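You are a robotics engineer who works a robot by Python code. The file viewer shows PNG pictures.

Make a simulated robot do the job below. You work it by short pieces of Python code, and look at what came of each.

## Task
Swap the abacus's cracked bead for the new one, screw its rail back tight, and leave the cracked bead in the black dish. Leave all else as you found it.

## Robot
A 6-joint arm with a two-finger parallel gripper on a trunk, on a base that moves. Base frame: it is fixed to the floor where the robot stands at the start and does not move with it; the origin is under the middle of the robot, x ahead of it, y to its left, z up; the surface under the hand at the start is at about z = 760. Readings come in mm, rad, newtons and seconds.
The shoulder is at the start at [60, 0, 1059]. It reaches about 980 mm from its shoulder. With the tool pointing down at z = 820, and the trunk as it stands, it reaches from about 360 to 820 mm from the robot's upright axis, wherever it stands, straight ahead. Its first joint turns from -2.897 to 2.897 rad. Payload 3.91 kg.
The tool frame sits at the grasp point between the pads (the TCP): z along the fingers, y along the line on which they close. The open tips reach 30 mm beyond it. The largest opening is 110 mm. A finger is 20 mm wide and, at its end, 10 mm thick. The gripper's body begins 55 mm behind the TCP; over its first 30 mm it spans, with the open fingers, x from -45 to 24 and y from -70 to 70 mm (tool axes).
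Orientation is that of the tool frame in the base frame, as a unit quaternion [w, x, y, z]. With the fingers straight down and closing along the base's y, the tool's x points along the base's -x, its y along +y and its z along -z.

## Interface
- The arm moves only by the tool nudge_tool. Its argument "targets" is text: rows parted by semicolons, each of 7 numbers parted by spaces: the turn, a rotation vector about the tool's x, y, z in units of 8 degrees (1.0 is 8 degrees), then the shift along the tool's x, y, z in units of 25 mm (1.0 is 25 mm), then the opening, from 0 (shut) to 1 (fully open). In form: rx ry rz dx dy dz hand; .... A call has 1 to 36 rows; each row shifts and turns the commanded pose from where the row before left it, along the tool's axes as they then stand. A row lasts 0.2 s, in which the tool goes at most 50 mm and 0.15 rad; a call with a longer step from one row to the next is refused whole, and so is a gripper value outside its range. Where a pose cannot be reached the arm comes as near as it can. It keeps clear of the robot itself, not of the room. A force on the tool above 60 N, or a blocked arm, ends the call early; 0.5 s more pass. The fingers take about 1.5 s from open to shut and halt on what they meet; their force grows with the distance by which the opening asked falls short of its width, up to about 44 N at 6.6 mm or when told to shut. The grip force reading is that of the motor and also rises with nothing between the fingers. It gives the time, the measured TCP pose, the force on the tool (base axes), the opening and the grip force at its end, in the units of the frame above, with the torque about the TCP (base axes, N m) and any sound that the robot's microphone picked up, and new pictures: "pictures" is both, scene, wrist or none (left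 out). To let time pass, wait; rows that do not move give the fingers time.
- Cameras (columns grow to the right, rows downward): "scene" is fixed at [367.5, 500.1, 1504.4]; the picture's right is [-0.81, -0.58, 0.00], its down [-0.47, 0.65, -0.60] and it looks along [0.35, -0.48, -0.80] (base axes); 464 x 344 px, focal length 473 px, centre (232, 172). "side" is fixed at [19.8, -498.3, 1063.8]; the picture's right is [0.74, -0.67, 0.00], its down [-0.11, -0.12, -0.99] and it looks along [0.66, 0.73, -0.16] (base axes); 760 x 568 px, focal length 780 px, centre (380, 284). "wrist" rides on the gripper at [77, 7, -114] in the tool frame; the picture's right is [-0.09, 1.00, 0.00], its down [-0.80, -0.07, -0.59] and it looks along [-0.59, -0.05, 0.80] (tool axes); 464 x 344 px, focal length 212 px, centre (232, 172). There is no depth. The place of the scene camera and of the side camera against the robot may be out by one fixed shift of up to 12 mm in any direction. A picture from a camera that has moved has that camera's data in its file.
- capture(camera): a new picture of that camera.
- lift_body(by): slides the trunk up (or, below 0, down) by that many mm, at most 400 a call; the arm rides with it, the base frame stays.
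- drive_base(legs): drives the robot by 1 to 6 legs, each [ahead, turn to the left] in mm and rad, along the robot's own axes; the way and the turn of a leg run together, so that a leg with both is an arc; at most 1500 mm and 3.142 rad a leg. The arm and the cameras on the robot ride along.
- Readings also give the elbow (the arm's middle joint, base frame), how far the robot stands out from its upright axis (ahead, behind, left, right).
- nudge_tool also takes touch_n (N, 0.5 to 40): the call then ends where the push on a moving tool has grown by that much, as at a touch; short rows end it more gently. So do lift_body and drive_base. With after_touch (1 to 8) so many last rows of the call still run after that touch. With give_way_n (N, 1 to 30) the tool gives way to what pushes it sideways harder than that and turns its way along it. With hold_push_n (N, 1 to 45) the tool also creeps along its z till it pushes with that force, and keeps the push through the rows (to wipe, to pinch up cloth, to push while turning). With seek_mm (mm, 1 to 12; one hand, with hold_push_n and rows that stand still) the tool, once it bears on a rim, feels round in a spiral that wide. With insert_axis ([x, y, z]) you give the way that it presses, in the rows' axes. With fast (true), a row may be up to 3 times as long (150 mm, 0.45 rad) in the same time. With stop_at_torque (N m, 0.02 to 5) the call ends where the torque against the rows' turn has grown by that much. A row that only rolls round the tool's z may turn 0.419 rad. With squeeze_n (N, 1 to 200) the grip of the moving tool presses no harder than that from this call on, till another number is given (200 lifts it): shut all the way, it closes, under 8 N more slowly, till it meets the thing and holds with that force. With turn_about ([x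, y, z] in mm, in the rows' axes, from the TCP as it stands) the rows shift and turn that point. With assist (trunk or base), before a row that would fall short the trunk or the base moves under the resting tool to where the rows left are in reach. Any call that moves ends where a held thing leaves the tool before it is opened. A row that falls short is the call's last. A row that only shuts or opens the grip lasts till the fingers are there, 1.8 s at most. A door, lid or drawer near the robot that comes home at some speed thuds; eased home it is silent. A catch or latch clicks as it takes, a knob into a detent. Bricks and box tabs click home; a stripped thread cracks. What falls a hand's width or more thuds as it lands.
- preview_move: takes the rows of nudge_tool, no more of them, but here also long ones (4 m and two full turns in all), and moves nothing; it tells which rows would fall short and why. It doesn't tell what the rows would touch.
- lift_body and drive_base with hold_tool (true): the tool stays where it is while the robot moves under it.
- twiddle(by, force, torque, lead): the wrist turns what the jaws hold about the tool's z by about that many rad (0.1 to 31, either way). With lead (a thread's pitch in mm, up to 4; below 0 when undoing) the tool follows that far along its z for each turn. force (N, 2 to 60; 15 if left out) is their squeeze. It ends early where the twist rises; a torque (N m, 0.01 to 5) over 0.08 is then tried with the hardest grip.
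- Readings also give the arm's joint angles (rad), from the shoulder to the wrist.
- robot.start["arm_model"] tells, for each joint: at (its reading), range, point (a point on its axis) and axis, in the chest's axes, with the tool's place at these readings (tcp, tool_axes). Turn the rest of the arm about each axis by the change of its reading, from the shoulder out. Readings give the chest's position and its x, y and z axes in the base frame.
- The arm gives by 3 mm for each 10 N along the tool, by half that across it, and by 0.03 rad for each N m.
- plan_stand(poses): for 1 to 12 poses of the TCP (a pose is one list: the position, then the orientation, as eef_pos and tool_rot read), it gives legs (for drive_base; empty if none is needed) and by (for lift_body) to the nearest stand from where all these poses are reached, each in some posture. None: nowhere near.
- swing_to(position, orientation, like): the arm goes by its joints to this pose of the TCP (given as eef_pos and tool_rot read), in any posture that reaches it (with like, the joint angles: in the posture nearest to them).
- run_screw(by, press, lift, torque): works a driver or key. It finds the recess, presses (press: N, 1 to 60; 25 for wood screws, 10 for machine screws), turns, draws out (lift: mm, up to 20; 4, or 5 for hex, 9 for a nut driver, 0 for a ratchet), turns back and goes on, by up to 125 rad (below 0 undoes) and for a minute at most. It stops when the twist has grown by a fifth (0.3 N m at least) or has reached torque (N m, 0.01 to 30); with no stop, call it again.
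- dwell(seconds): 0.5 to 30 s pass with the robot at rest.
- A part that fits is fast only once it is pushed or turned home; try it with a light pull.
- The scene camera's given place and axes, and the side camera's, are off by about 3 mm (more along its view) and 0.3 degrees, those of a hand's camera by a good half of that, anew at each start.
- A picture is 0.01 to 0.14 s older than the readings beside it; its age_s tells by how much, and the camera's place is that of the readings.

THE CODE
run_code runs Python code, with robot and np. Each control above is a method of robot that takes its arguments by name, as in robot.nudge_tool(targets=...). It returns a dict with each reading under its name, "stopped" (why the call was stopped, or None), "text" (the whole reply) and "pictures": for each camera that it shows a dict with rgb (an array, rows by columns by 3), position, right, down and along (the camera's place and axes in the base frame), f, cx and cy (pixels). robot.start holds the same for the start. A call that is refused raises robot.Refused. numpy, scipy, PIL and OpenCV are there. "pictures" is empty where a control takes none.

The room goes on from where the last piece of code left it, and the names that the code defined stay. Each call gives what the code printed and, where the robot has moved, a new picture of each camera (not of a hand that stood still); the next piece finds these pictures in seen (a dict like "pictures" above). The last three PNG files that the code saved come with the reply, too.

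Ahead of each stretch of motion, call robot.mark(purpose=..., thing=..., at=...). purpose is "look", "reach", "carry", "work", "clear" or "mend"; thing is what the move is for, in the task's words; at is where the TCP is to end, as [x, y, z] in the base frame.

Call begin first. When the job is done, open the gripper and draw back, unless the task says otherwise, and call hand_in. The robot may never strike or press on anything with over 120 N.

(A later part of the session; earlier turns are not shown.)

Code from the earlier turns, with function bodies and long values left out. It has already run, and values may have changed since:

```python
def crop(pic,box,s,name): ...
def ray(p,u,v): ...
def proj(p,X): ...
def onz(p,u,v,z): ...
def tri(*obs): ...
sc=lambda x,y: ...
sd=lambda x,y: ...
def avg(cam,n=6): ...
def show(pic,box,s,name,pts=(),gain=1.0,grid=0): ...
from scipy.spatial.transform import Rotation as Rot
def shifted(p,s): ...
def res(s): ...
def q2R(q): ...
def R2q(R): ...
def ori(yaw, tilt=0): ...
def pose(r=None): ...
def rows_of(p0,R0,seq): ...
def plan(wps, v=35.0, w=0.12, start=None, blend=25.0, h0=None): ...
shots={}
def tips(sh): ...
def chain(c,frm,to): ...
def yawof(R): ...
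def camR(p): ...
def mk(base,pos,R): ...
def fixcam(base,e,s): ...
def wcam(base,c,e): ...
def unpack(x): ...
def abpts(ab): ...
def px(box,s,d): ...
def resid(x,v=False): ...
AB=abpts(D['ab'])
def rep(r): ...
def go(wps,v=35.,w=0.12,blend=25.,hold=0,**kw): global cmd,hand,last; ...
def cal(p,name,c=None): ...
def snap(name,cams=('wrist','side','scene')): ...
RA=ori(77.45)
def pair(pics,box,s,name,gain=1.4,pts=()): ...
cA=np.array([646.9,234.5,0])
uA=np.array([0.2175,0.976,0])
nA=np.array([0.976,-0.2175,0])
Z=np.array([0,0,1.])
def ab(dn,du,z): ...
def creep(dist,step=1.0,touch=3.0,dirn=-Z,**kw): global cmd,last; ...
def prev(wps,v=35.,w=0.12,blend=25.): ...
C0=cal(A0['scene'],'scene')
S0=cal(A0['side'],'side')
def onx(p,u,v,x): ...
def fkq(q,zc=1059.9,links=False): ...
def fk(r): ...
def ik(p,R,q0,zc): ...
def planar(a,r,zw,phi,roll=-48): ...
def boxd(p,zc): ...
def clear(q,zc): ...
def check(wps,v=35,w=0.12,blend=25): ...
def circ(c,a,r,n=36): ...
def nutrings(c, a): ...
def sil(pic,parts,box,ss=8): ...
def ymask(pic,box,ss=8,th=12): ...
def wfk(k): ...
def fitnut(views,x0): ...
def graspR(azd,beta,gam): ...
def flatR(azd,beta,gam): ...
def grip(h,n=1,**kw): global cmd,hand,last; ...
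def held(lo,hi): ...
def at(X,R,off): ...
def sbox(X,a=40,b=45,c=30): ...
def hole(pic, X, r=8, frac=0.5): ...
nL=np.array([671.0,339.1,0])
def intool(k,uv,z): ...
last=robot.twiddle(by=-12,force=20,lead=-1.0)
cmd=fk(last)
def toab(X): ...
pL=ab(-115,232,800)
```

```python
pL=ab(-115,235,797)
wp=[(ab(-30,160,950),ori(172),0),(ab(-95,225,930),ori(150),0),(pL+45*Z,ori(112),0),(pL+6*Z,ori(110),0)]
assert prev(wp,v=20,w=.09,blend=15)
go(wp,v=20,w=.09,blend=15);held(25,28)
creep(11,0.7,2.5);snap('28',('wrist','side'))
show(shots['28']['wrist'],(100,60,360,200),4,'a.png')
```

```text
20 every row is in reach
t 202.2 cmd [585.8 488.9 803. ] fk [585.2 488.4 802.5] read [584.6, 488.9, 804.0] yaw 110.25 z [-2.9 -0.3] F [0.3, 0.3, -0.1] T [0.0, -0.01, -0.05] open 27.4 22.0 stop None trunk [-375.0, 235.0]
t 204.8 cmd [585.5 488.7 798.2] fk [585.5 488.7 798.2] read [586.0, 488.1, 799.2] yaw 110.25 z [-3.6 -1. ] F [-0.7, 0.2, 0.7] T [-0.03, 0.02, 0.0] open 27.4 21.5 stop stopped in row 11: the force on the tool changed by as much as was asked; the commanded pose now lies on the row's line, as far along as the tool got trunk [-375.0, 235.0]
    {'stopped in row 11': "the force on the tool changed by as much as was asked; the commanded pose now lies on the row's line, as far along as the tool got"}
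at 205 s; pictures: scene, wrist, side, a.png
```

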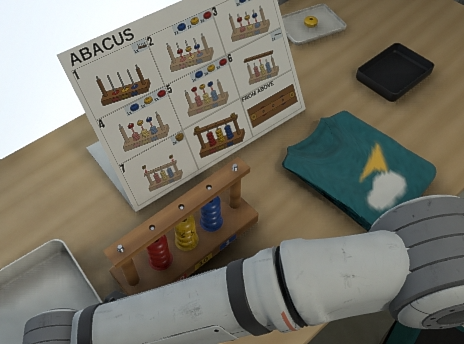

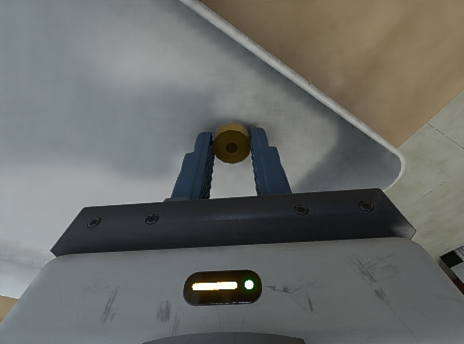

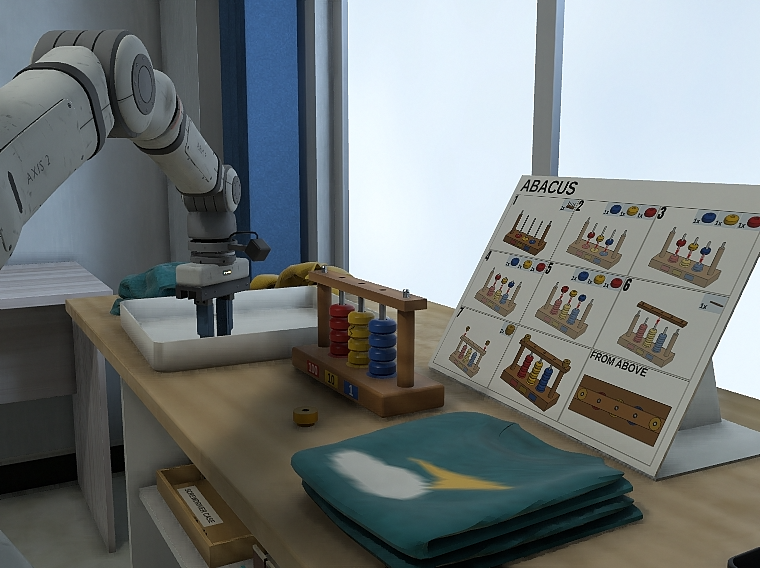

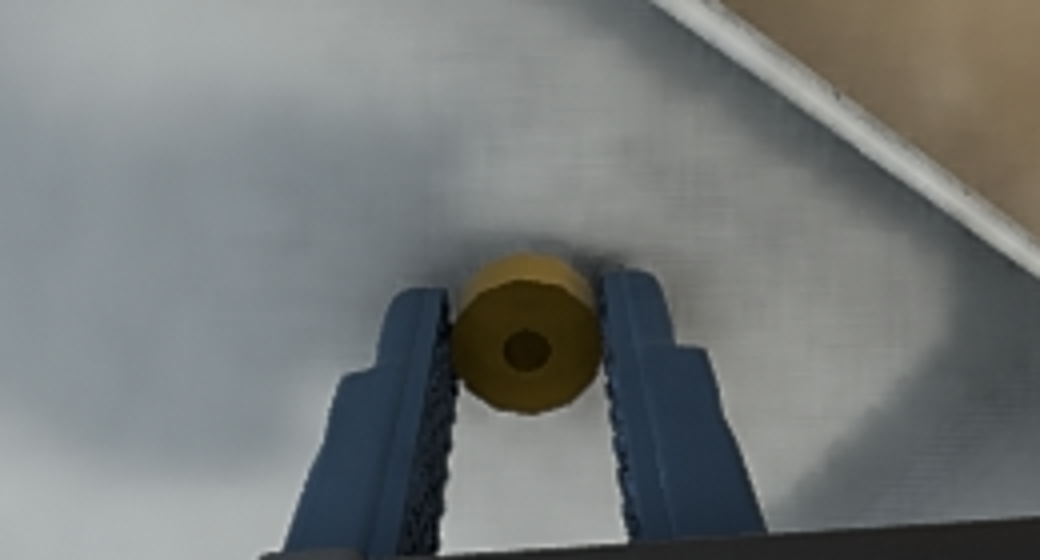

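```python
parkL=cmd
robot.mark(purpose='clear',thing='left thumb nut',at=list(cmd[0]+50*Z))
grip(44);snap('29')
Cc=shots['29']['scene']
show(Cc,(90,140,280,320),6,'a.png',[AB[k] for k in('red','yel','blue')])
cR=np.array([648.4,235.0,0])
robot.mark(purpose='reach',thing='rail',at=list(cR+914.5*Z))
wp=[(cmd[0]+55*Z,ori(108),44),(ab(-85,160,950),ori(88),44),(cR+960*Z,RA,44),(cR+940*Z,RA,44)]
assert prev(wp);go(wp,blend=18);snap('30')
W=wfk('30');show(W,(150,20,320,200),6,'b.png',[AB[k] for k in('red','yel','blue')],1.3)
show(shots['30']['side'],(295,235,435,325),8,'c.png',[AB[k] for k in('red','yel','blue')]+[fk(last)[0]-30*Z],1.4)
```

```text
t 205.6 cmd [585.5 488.7 798.2] fk [585.8 488.4 798.2] read [586.2, 488.1, 798.8] yaw 110.30 z [-2.4 -2.3] F [-0.5, -0.2, 0.1] T [0.02, 0.02, 0.01] open 44.2 0.1 stop None trunk [-375.0, 235.0]
    {'mean force': [-0.08, 0.13, 0.35]}
13 every row is in reach
t 208.5 cmd [648.4 235.  940. ] fk [646.4 233.4 939.8] read [645.6, 234.3, 939.6] yaw 77.42 z [ 6.3 -0.5] F [-0.1, -0.1, -0.6] T [-0.02, 0.04, 0.0] open 44.2 0.1 stop None trunk [-375.0, 235.0]
at 209 s; pictures: scene, wrist, side, a.png, b.png, c.png
```

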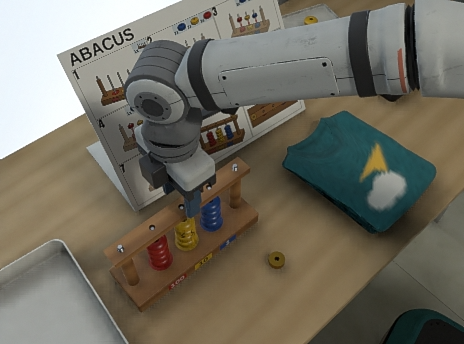

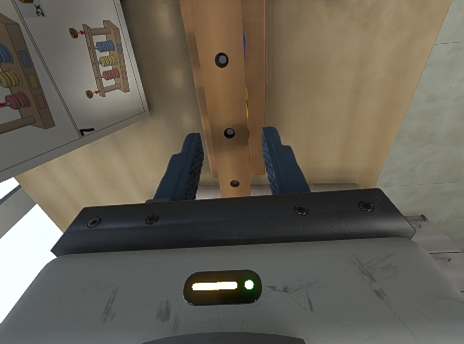

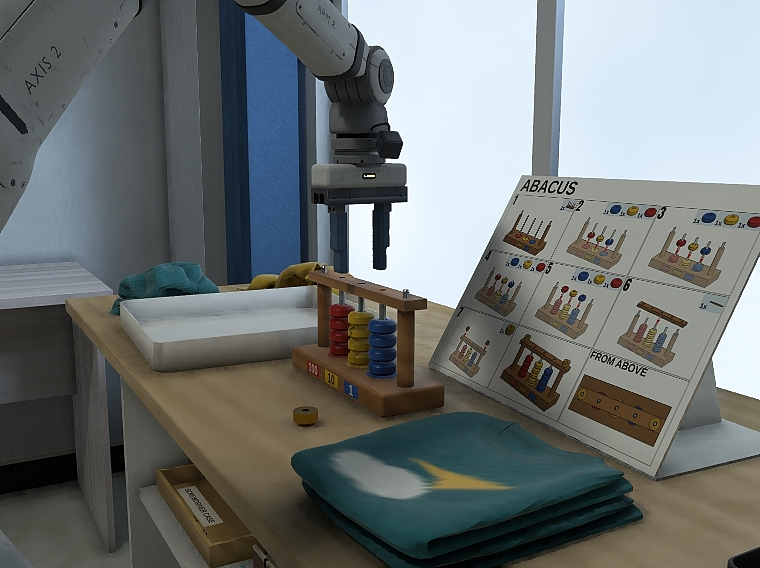

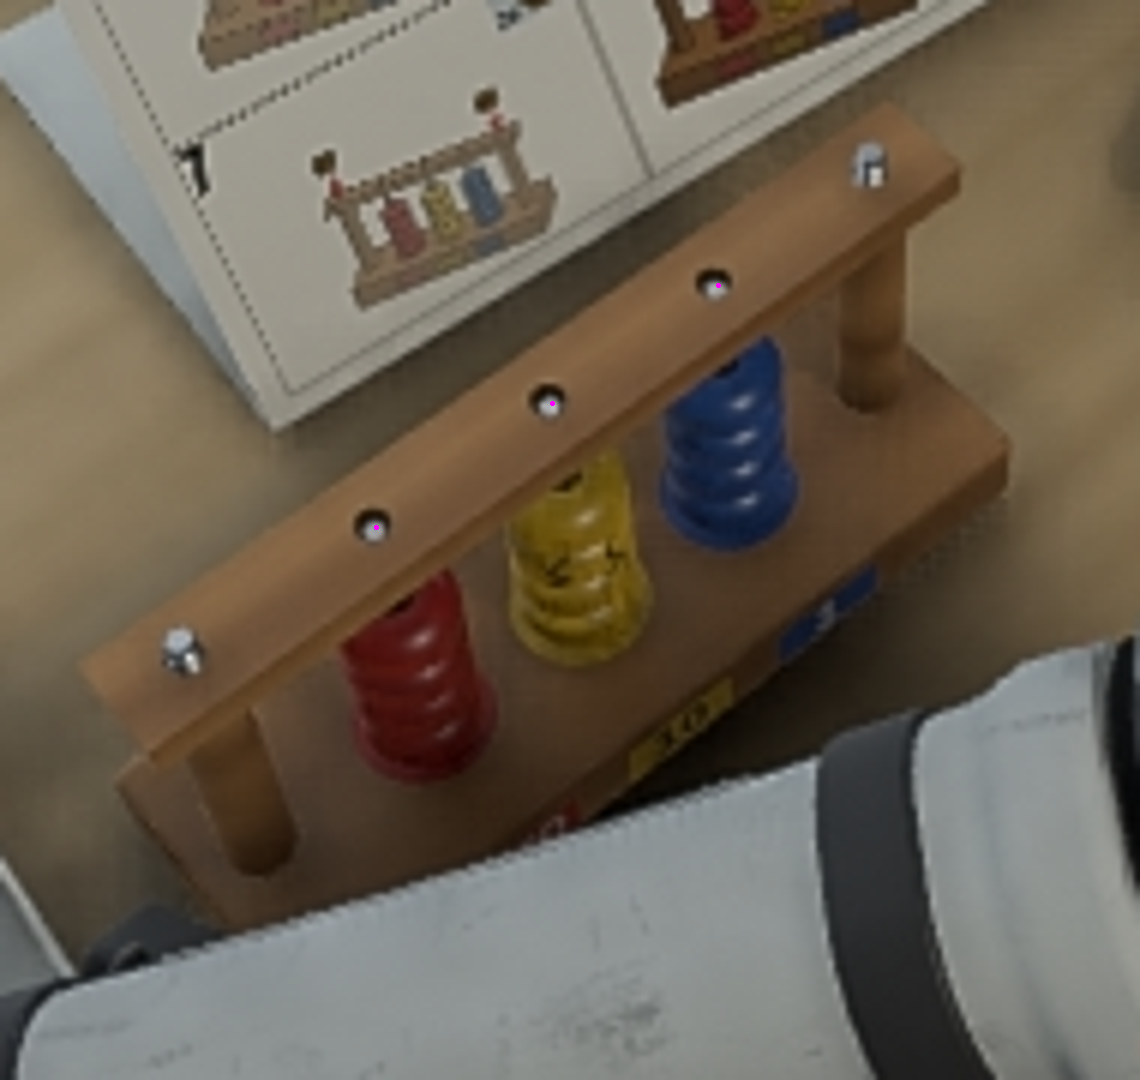

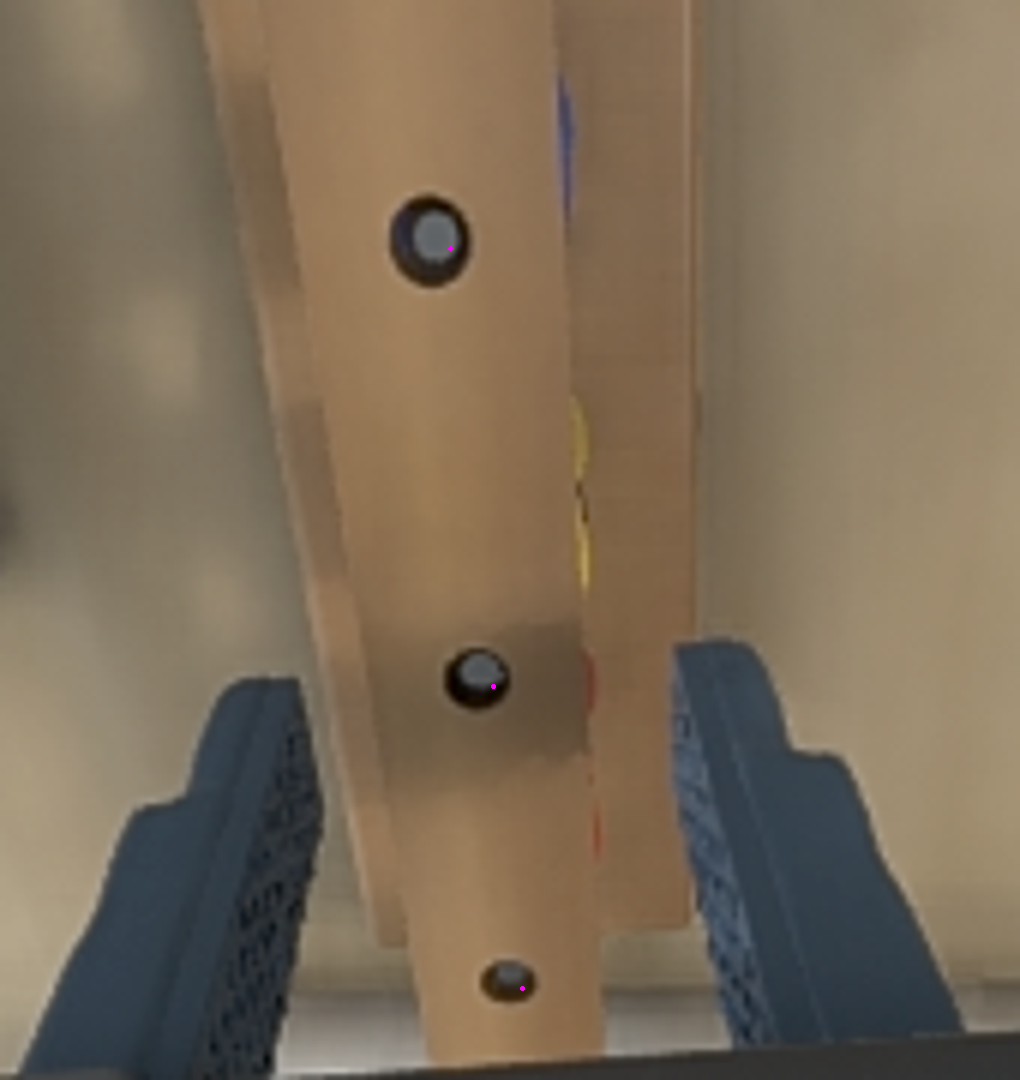

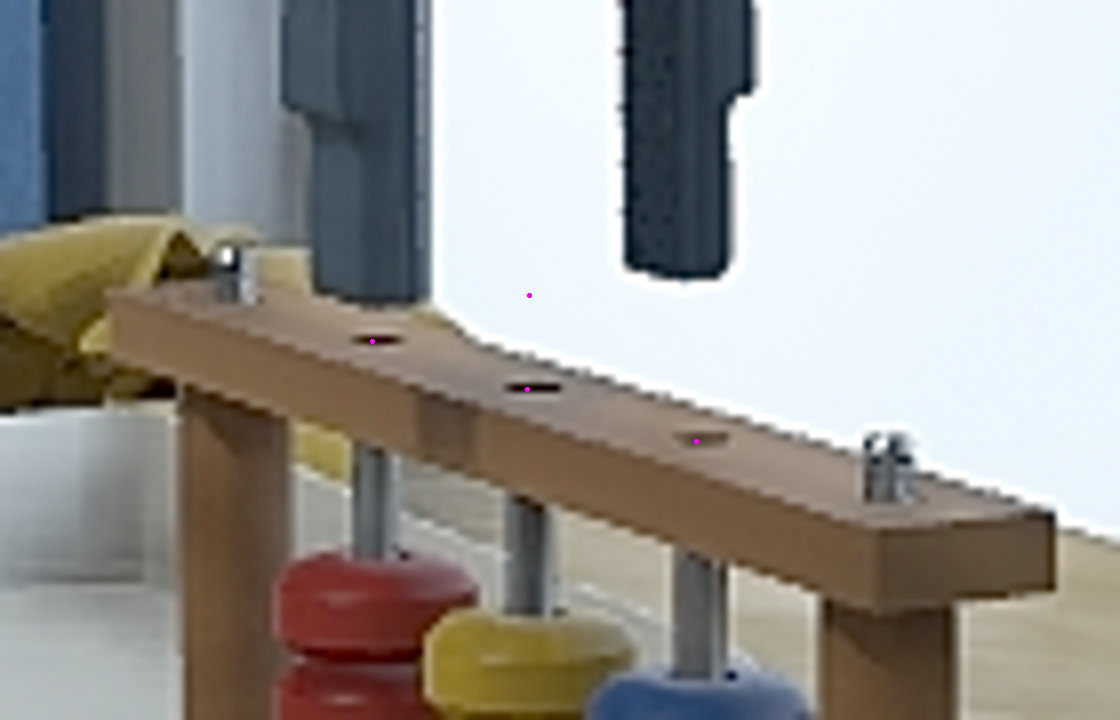

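```python
def rebase():
    global cmd
    cmd=fk(last)
H=[onz(W,150+x/6,20+y/6,894.8) for x,y in[(430.5,241),(477.5,679),(508.5,981)]];print(H)
d=H[2]-H[0];yw=np.degrees(np.arctan2(d[1],d[0]));print(yw,np.linalg.norm(d))
print([onz(Cc,90+x/6,140+y/6,894.8) for x,y in[(714,284),(548,402),(373,526)]])
rebase();RA=ori((yw+77.45)/2);cR=H[1]*[1,1,0]
go([(cR+914.8*Z,RA,44)],v=12);snap('31',('wrist','side'))
grip(0,3);snap('32')
pair([shots['31']['wrist'],shots['32']['wrist']],(170,30,300,200),5,'a.png',1.3)
show(shots['32']['side'],(295,235,435,325),8,'c.png',[],1.4)
```

```text
[array([637.009, 180.347, 894.8  ]), array([648.547, 232.682, 894.8  ]), array([660.3  , 284.943, 894.8  ])]
77.44676492728307 107.1575182632253
[array([636.25 , 181.991, 894.8  ]), array([647.962, 234.92 , 894.8  ]), array([659.657, 287.357, 894.8  ])]
t 210.0 cmd [648.5 232.7 914.8] fk [649.4 233.8 916. ] read [649.0, 234.0, 915.1] yaw 77.51 z [-5.9  0.6] F [-0.5, -0.4, -0.2] T [0.0, 0.01, 0.01] open 44.2 0.1 stop None trunk [-375.0, 235.0]
t 211.6 cmd [648.5 232.7 914.8] fk [649.3 233.7 915.8] read [649.2, 234.5, 915.6] yaw 77.46 z [-7.8 -0.2] F [-0.6, -0.5, 1.0] T [-0.03, -0.04, 0.0] open 29.6 21.3 stop None trunk [-375.0, 235.0]
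    {'mean force': [-0.42, 0.13, 0.44]}
at 212 s; pictures: scene, wrist, side, a.png, c.png
```

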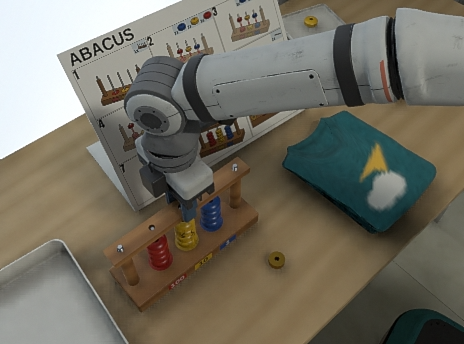

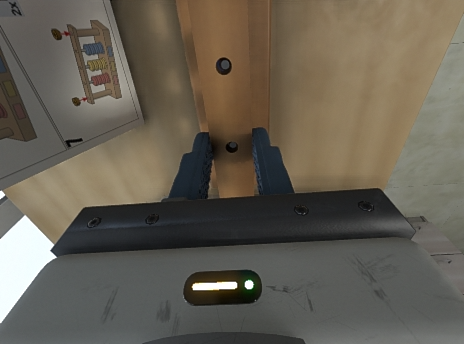

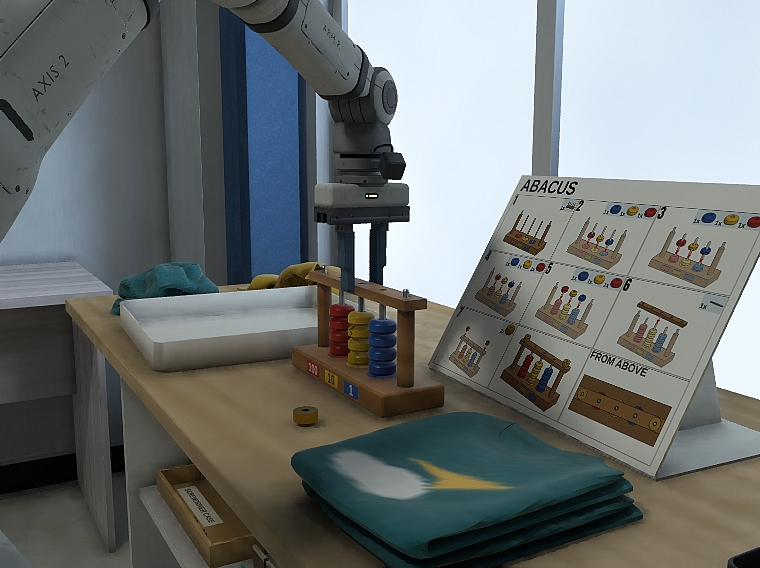

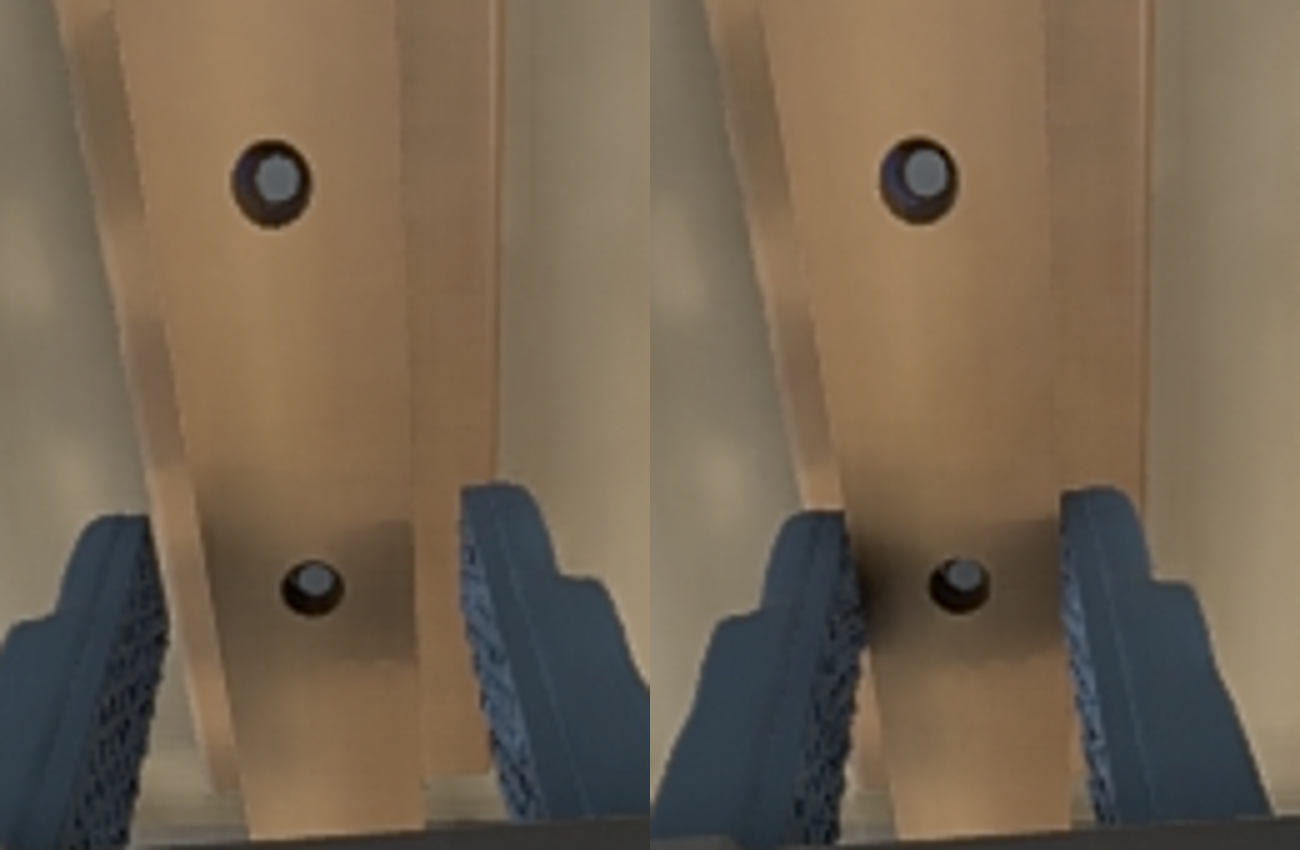

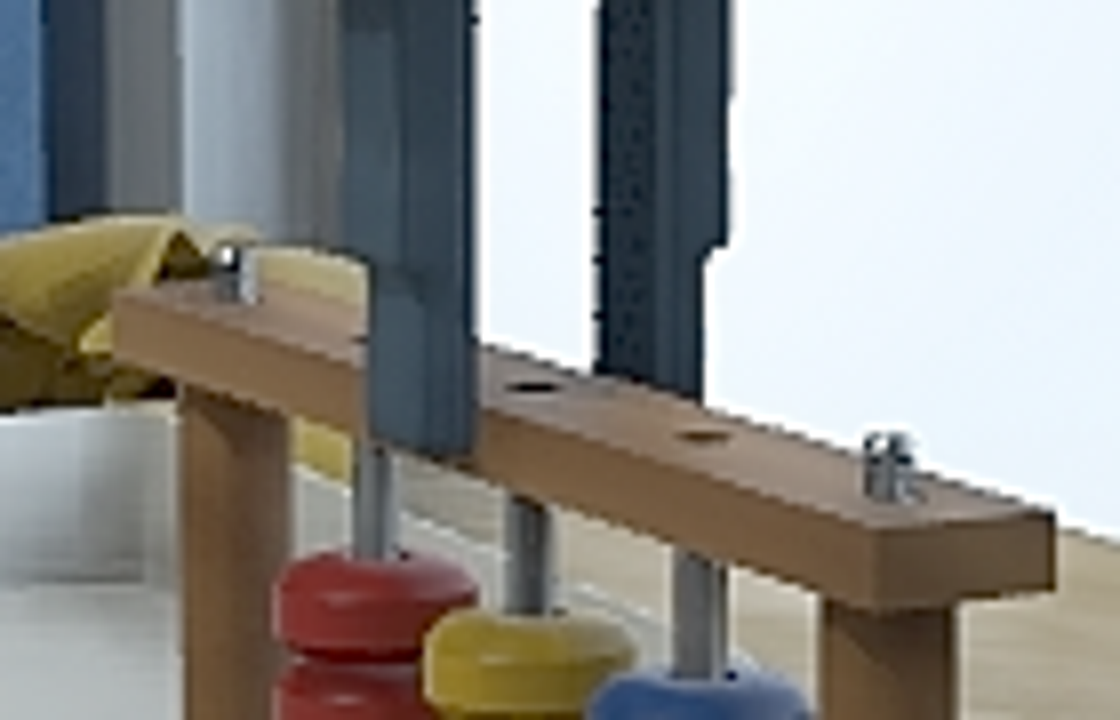

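```python
pRail=ab(-180,0,793)
robot.mark(purpose='carry',thing='rail to the table',at=list(pRail))
railgrip=(cmd,fk(last))
creep(30,3.0,6,dirn=Z);held(28,31);snap('33')
show(shots['33']['side'],(295,215,435,325),8,'c.png',[],1.4)
pair([shots['32']['wrist'],shots['33']['wrist']],(170,30,300,200),5,'a.png',1.3)
```

```text
t 214.1 cmd [648.5 232.7 944.8] fk [648.8 234.9 945.6] read [647.8, 235.1, 944.9] yaw 77.58 z [-6.9  0.3] F [0.3, 0.8, -0.6] T [-0.01, -0.03, 0.01] open 29.6 21.4 stop None trunk [-375.0, 235.0]
at 214 s; pictures: scene, wrist, side, c.png, a.png
```

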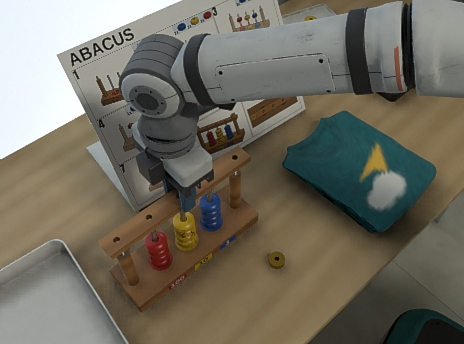

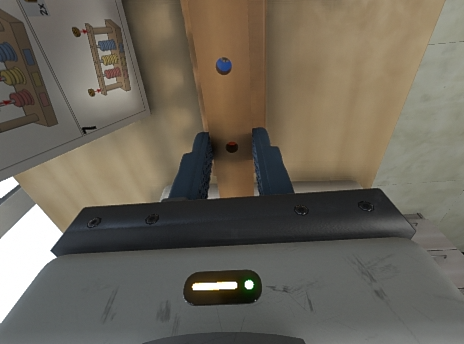

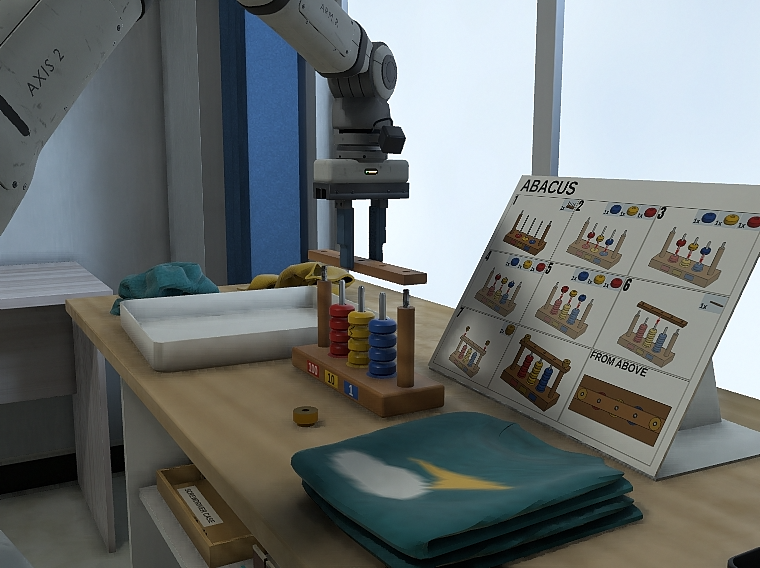

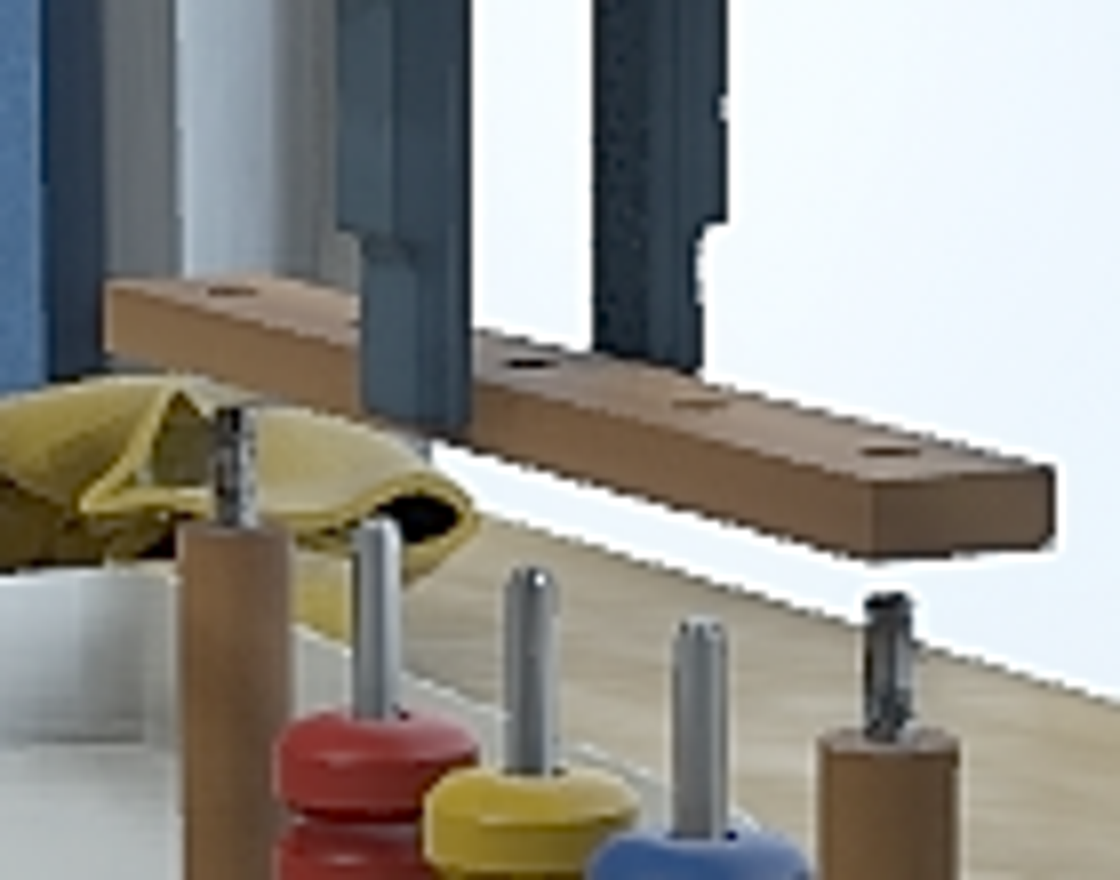

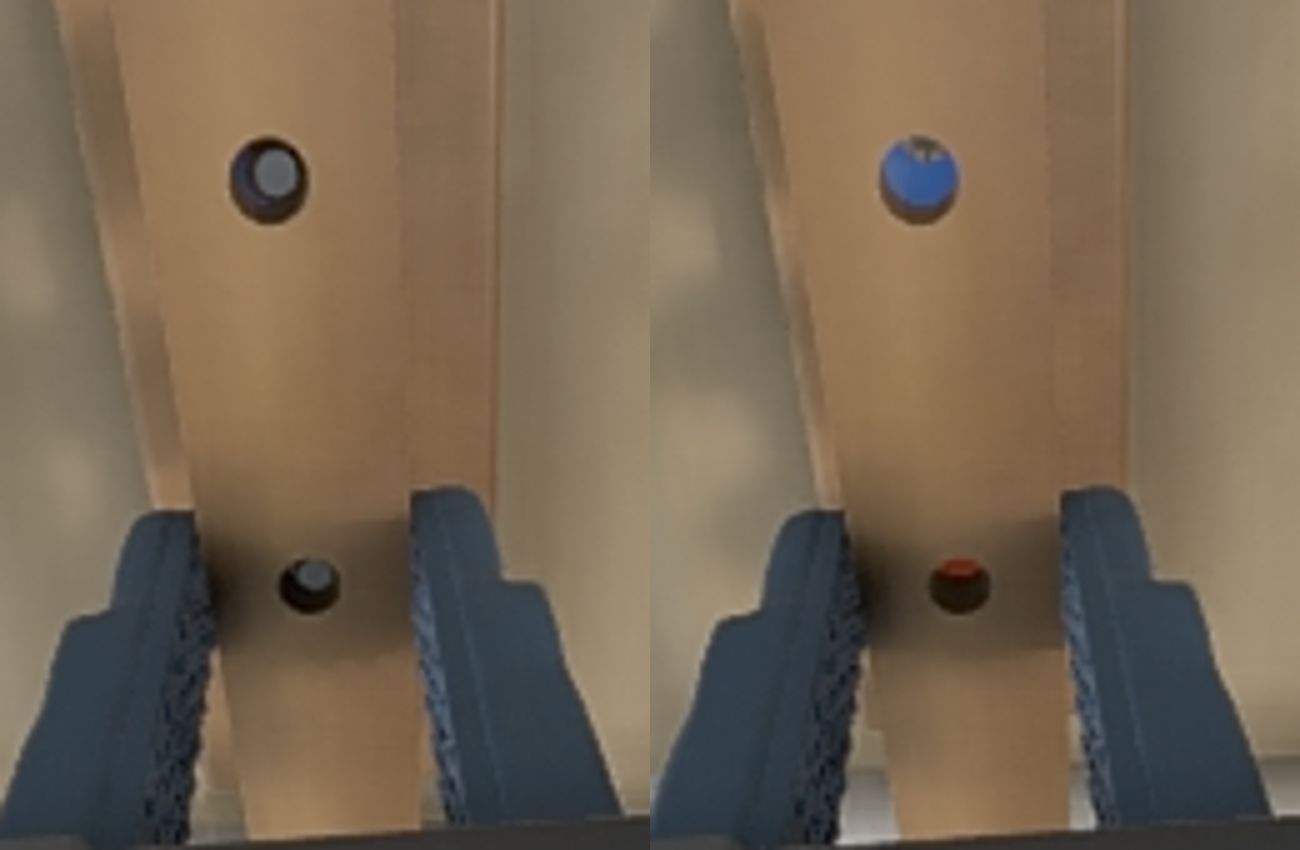

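```python
wp=[(ab(-60,0,946),RA,0),(ab(-165,0,900),RA,0),(pRail+40*Z,RA,0),(pRail+4*Z,RA,0)]
assert prev(wp,v=28,blend=20);go(wp,v=28,blend=20);held(28,31)
creep(9,0.7,2.5);parkRail=cmd;snap('34')
Sx=shots['34']['side'];rod=np.array([647.9,234.5,0])
def zat(pic,u,v,X):
    o,d=ray(pic,u,v);t=((X[:2]-o[:2])@d[:2])/(d[:2]@d[:2]);return (o+t*d)
show(Sx,(325,275,405,380),11,'a.png',[rod+z*Z+s*16.5*Sx['right'] for z in range(790,900,10) for s in(-1,0)],1.4)
show(Sx,(150,340,330,480),6,'b.png',[],1.4)
```

```text
13 every row is in reach
t 217.1 cmd [471.2 273.6 797. ] fk [471.9 275.3 797.2] read [470.9, 275.8, 796.5] yaw 77.50 z [-7.6  0. ] F [0.4, 0.2, -0.3] T [-0.01, 0.01, 0.02] open 29.6 21.1 stop None trunk [-375.0, 235.0]
t 219.6 cmd [471.5 275.1 793.7] fk [471.5 275.1 793.7] read [470.8, 275.1, 793.9] yaw 77.49 z [-8.4 -0.5] F [0.4, 0.1, 0.9] T [-0.07, -0.01, -0.02] open 29.6 21.2 stop stopped in row 10: the force on the tool changed by as much as was asked; the commanded pose now lies on the row's line, as far along as the tool got trunk [-375.0, 235.0]
    {'stopped in row 10': "the force on the tool changed by as much as was asked; the commanded pose now lies on the row's line, as far along as the tool got"}
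at 220 s; pictures: scene, wrist, side, a.png, b.png
```

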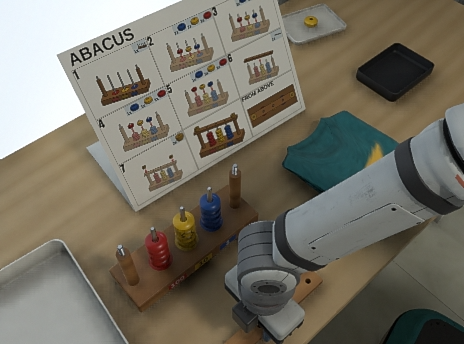

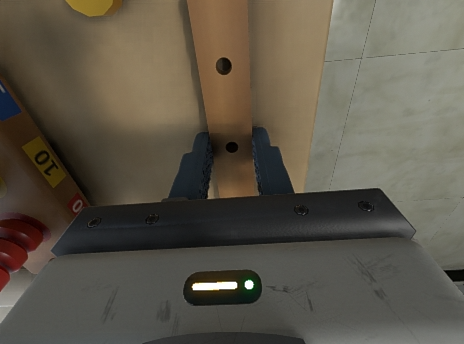

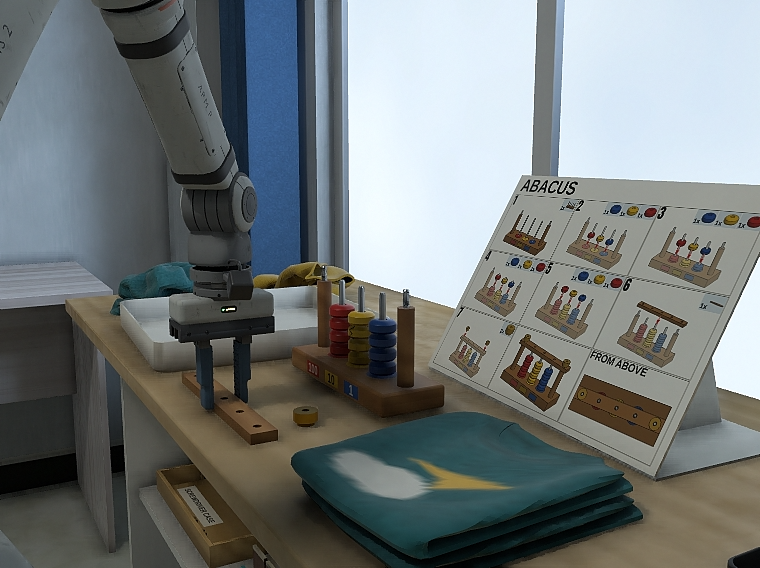

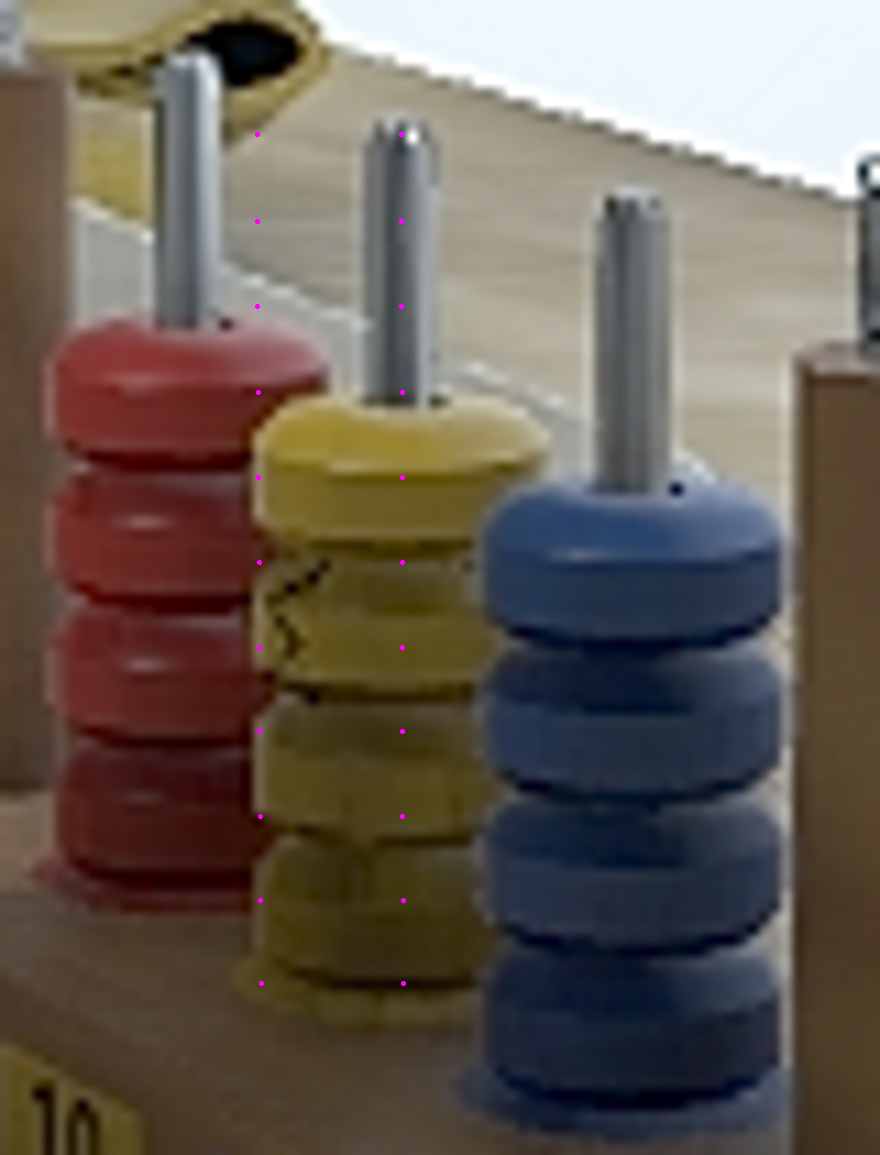

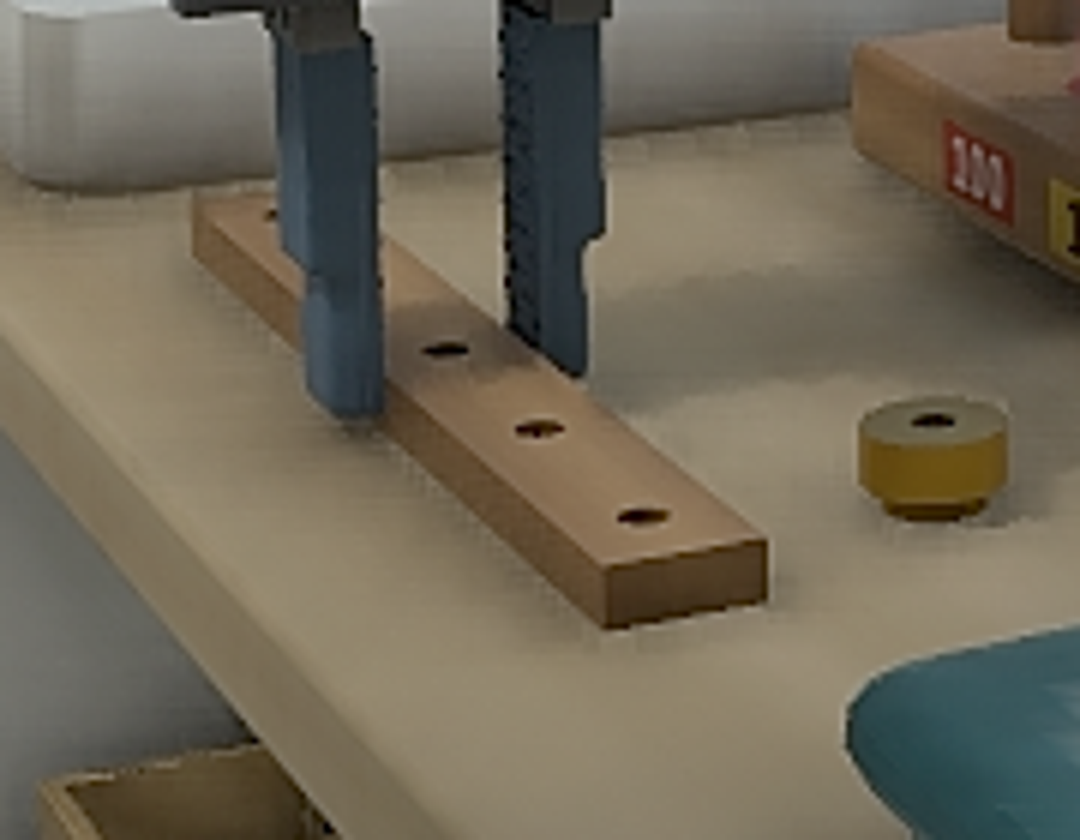

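```python
robot.mark(purpose='clear',thing='rail',at=list(cmd[0]+40*Z))
grip(48)
cmd=(cmd[0],Rot.from_rotvec([0,0.004,0])*RA)   # half of the measured lean is play in the wrist
rod=np.array([648.0,233.8,0])
robot.mark(purpose='reach',thing='top yellow bead',at=list(rod+873.8*Z))
wp=[(cmd[0]+45*Z,RA,48),(ab(-90,0,935),RA,48),(rod+940*Z,RA,48),(rod+895*Z,RA,48)]
assert prev(wp);go(wp,blend=14);snap('35')
W=wfk('35');show(W,(170,60,300,200),8,'b.png',[rod+891*Z,rod+891*Z-54*uA]+list(circ(rod+854.5*Z,Z,17,18)),1.3)
show(shots['35']['side'],(315,255,405,345),11,'c.png',[rod+891*Z,fk(last)[0]-30*Z],1.4)
```

```text
t 220.1 cmd [471.5 275.1 793.7] fk [471.7 274.8 793.7] read [470.9, 275.1, 793.6] yaw 77.59 z [-7.8 -1.6] F [0.3, 0.2, 0.9] T [0.04, -0.02, 0.0] open 47.3 0.0 stop None trunk [-375.0, 235.0]
    {'mean force': [0.11, -0.11, 0.39]}
11 every row is in reach
t 222.8 cmd [648.  233.8 895. ] fk [647.8 233.5 894.4] read [647.3, 234.4, 894.3] yaw 77.45 z [-0.1  4.7] F [-0.6, -0.6, 0.3] T [-0.04, 0.01, 0.02] open 47.3 0.1 stop None trunk [-375.0, 235.0]
at 223 s; pictures: scene, wrist, side, b.png, c.png
```

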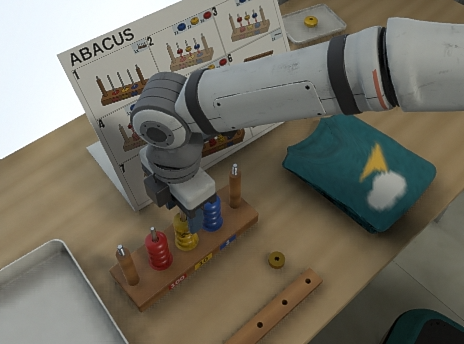

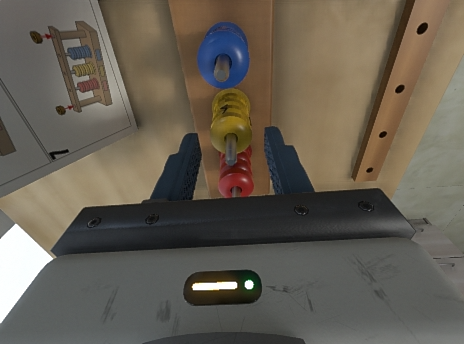

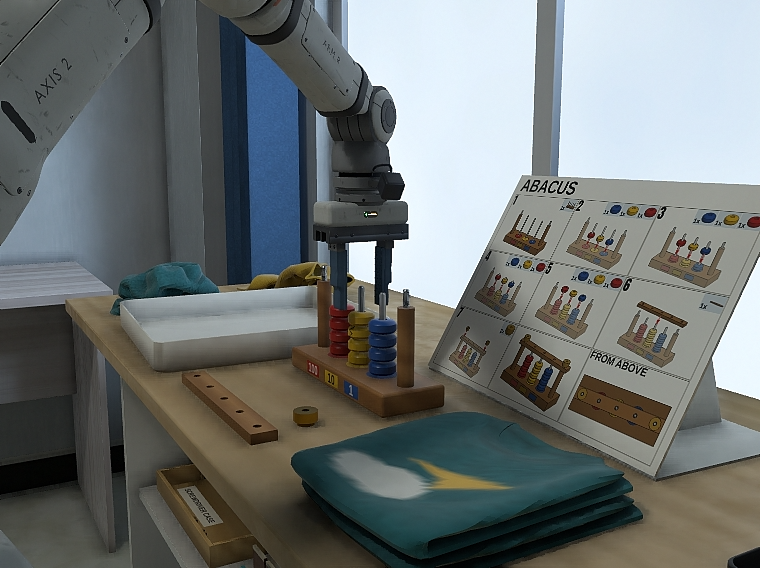

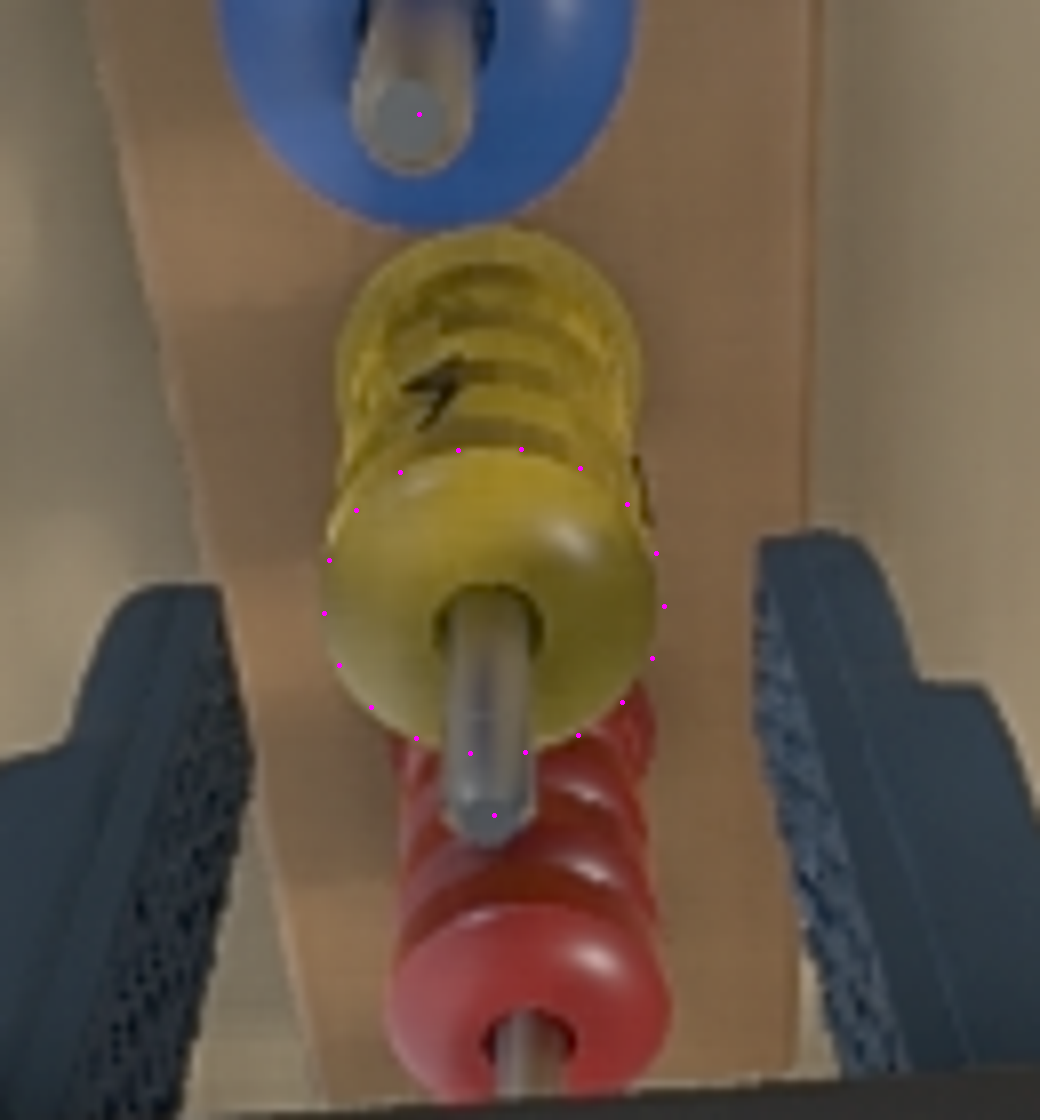

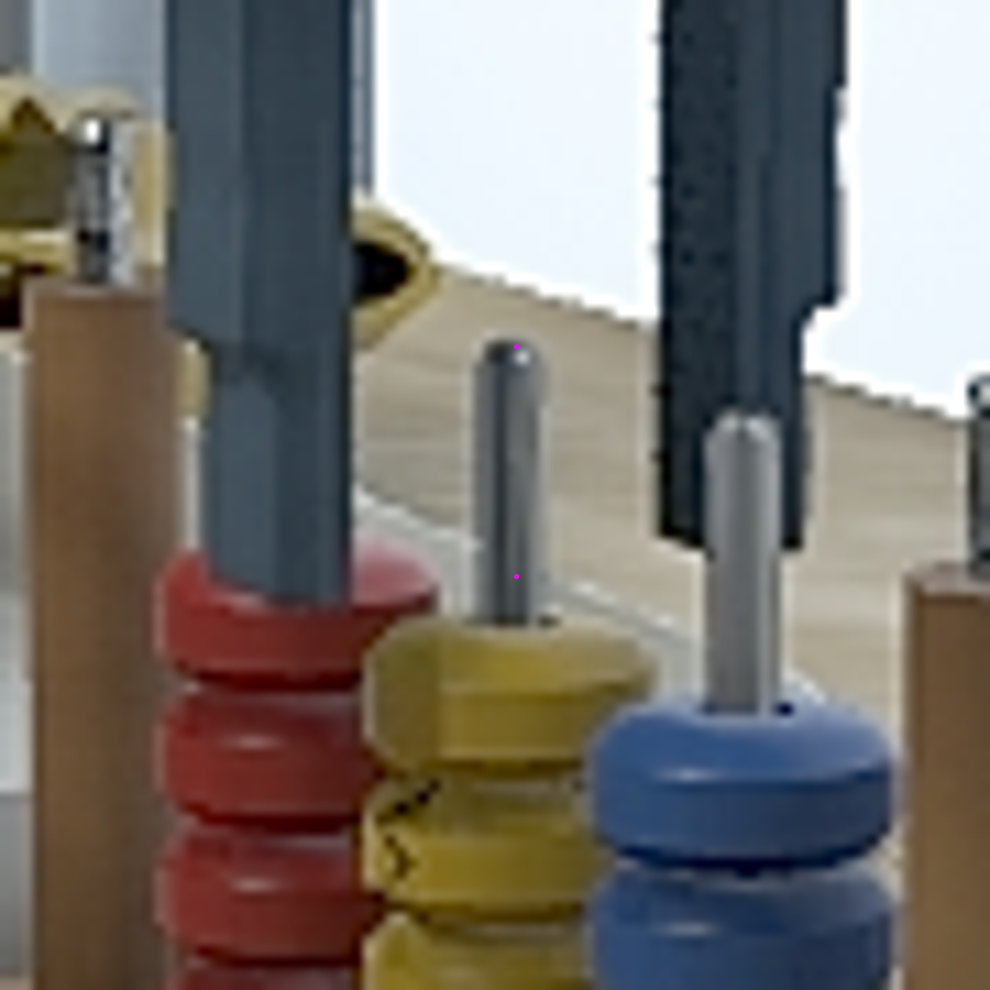

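```python
rod=np.array([648.5,234.1,0])
go([(rod+874*Z,RA,47.5)],v=12);grip(0,3);held(31,36);snap('36',('wrist','side'))
pB=ab(-115,20,792.5)
robot.mark(purpose='carry',thing='top yellow bead to the table',at=list(pB))
go([(rod+934*Z,RA,0)],v=8);held(31,36);snap('37',('wrist','side'))
pair([shots['36']['wrist'],shots['37']['wrist']],(180,70,290,200),6,'a.png',1.3)
pair([shots['36']['side'],shots['37']['side']],(315,245,405,345),7,'b.png',1.4)
```

```text
t 224.0 cmd [648.5 234.1 874. ] fk [647.9 234.9 873.7] read [647.2, 235.6, 874.4] yaw 77.56 z [-0.   4.6] F [0.4, 0.8, -0.9] T [0.02, 0.03, 0.0] open 47.3 0.1 stop None trunk [-375.0, 235.0]
t 225.5 cmd [648.5 234.1 874. ] fk [647.9 234.2 874.3] read [647.0, 236.0, 874.3] yaw 77.41 z [ 3.2 -0.7] F [0.5, -0.5, -0.1] T [-0.03, -0.01, 0.0] open 31.7 21.0 stop None trunk [-375.0, 235.0]
    {'mean force': [-0.17, 0.08, -0.17]}
t 228.0 cmd [648.5 234.1 934. ] fk [647.5 234.1 934.2] read [646.8, 234.0, 933.7] yaw 77.51 z [ 2.3 -1.1] F [-0.3, -0.2, -0.9] T [0.03, 0.0, -0.02] open 31.7 21.6 stop None trunk [-375.0, 235.0]
at 228 s; pictures: scene, wrist, side, a.png, b.png
```

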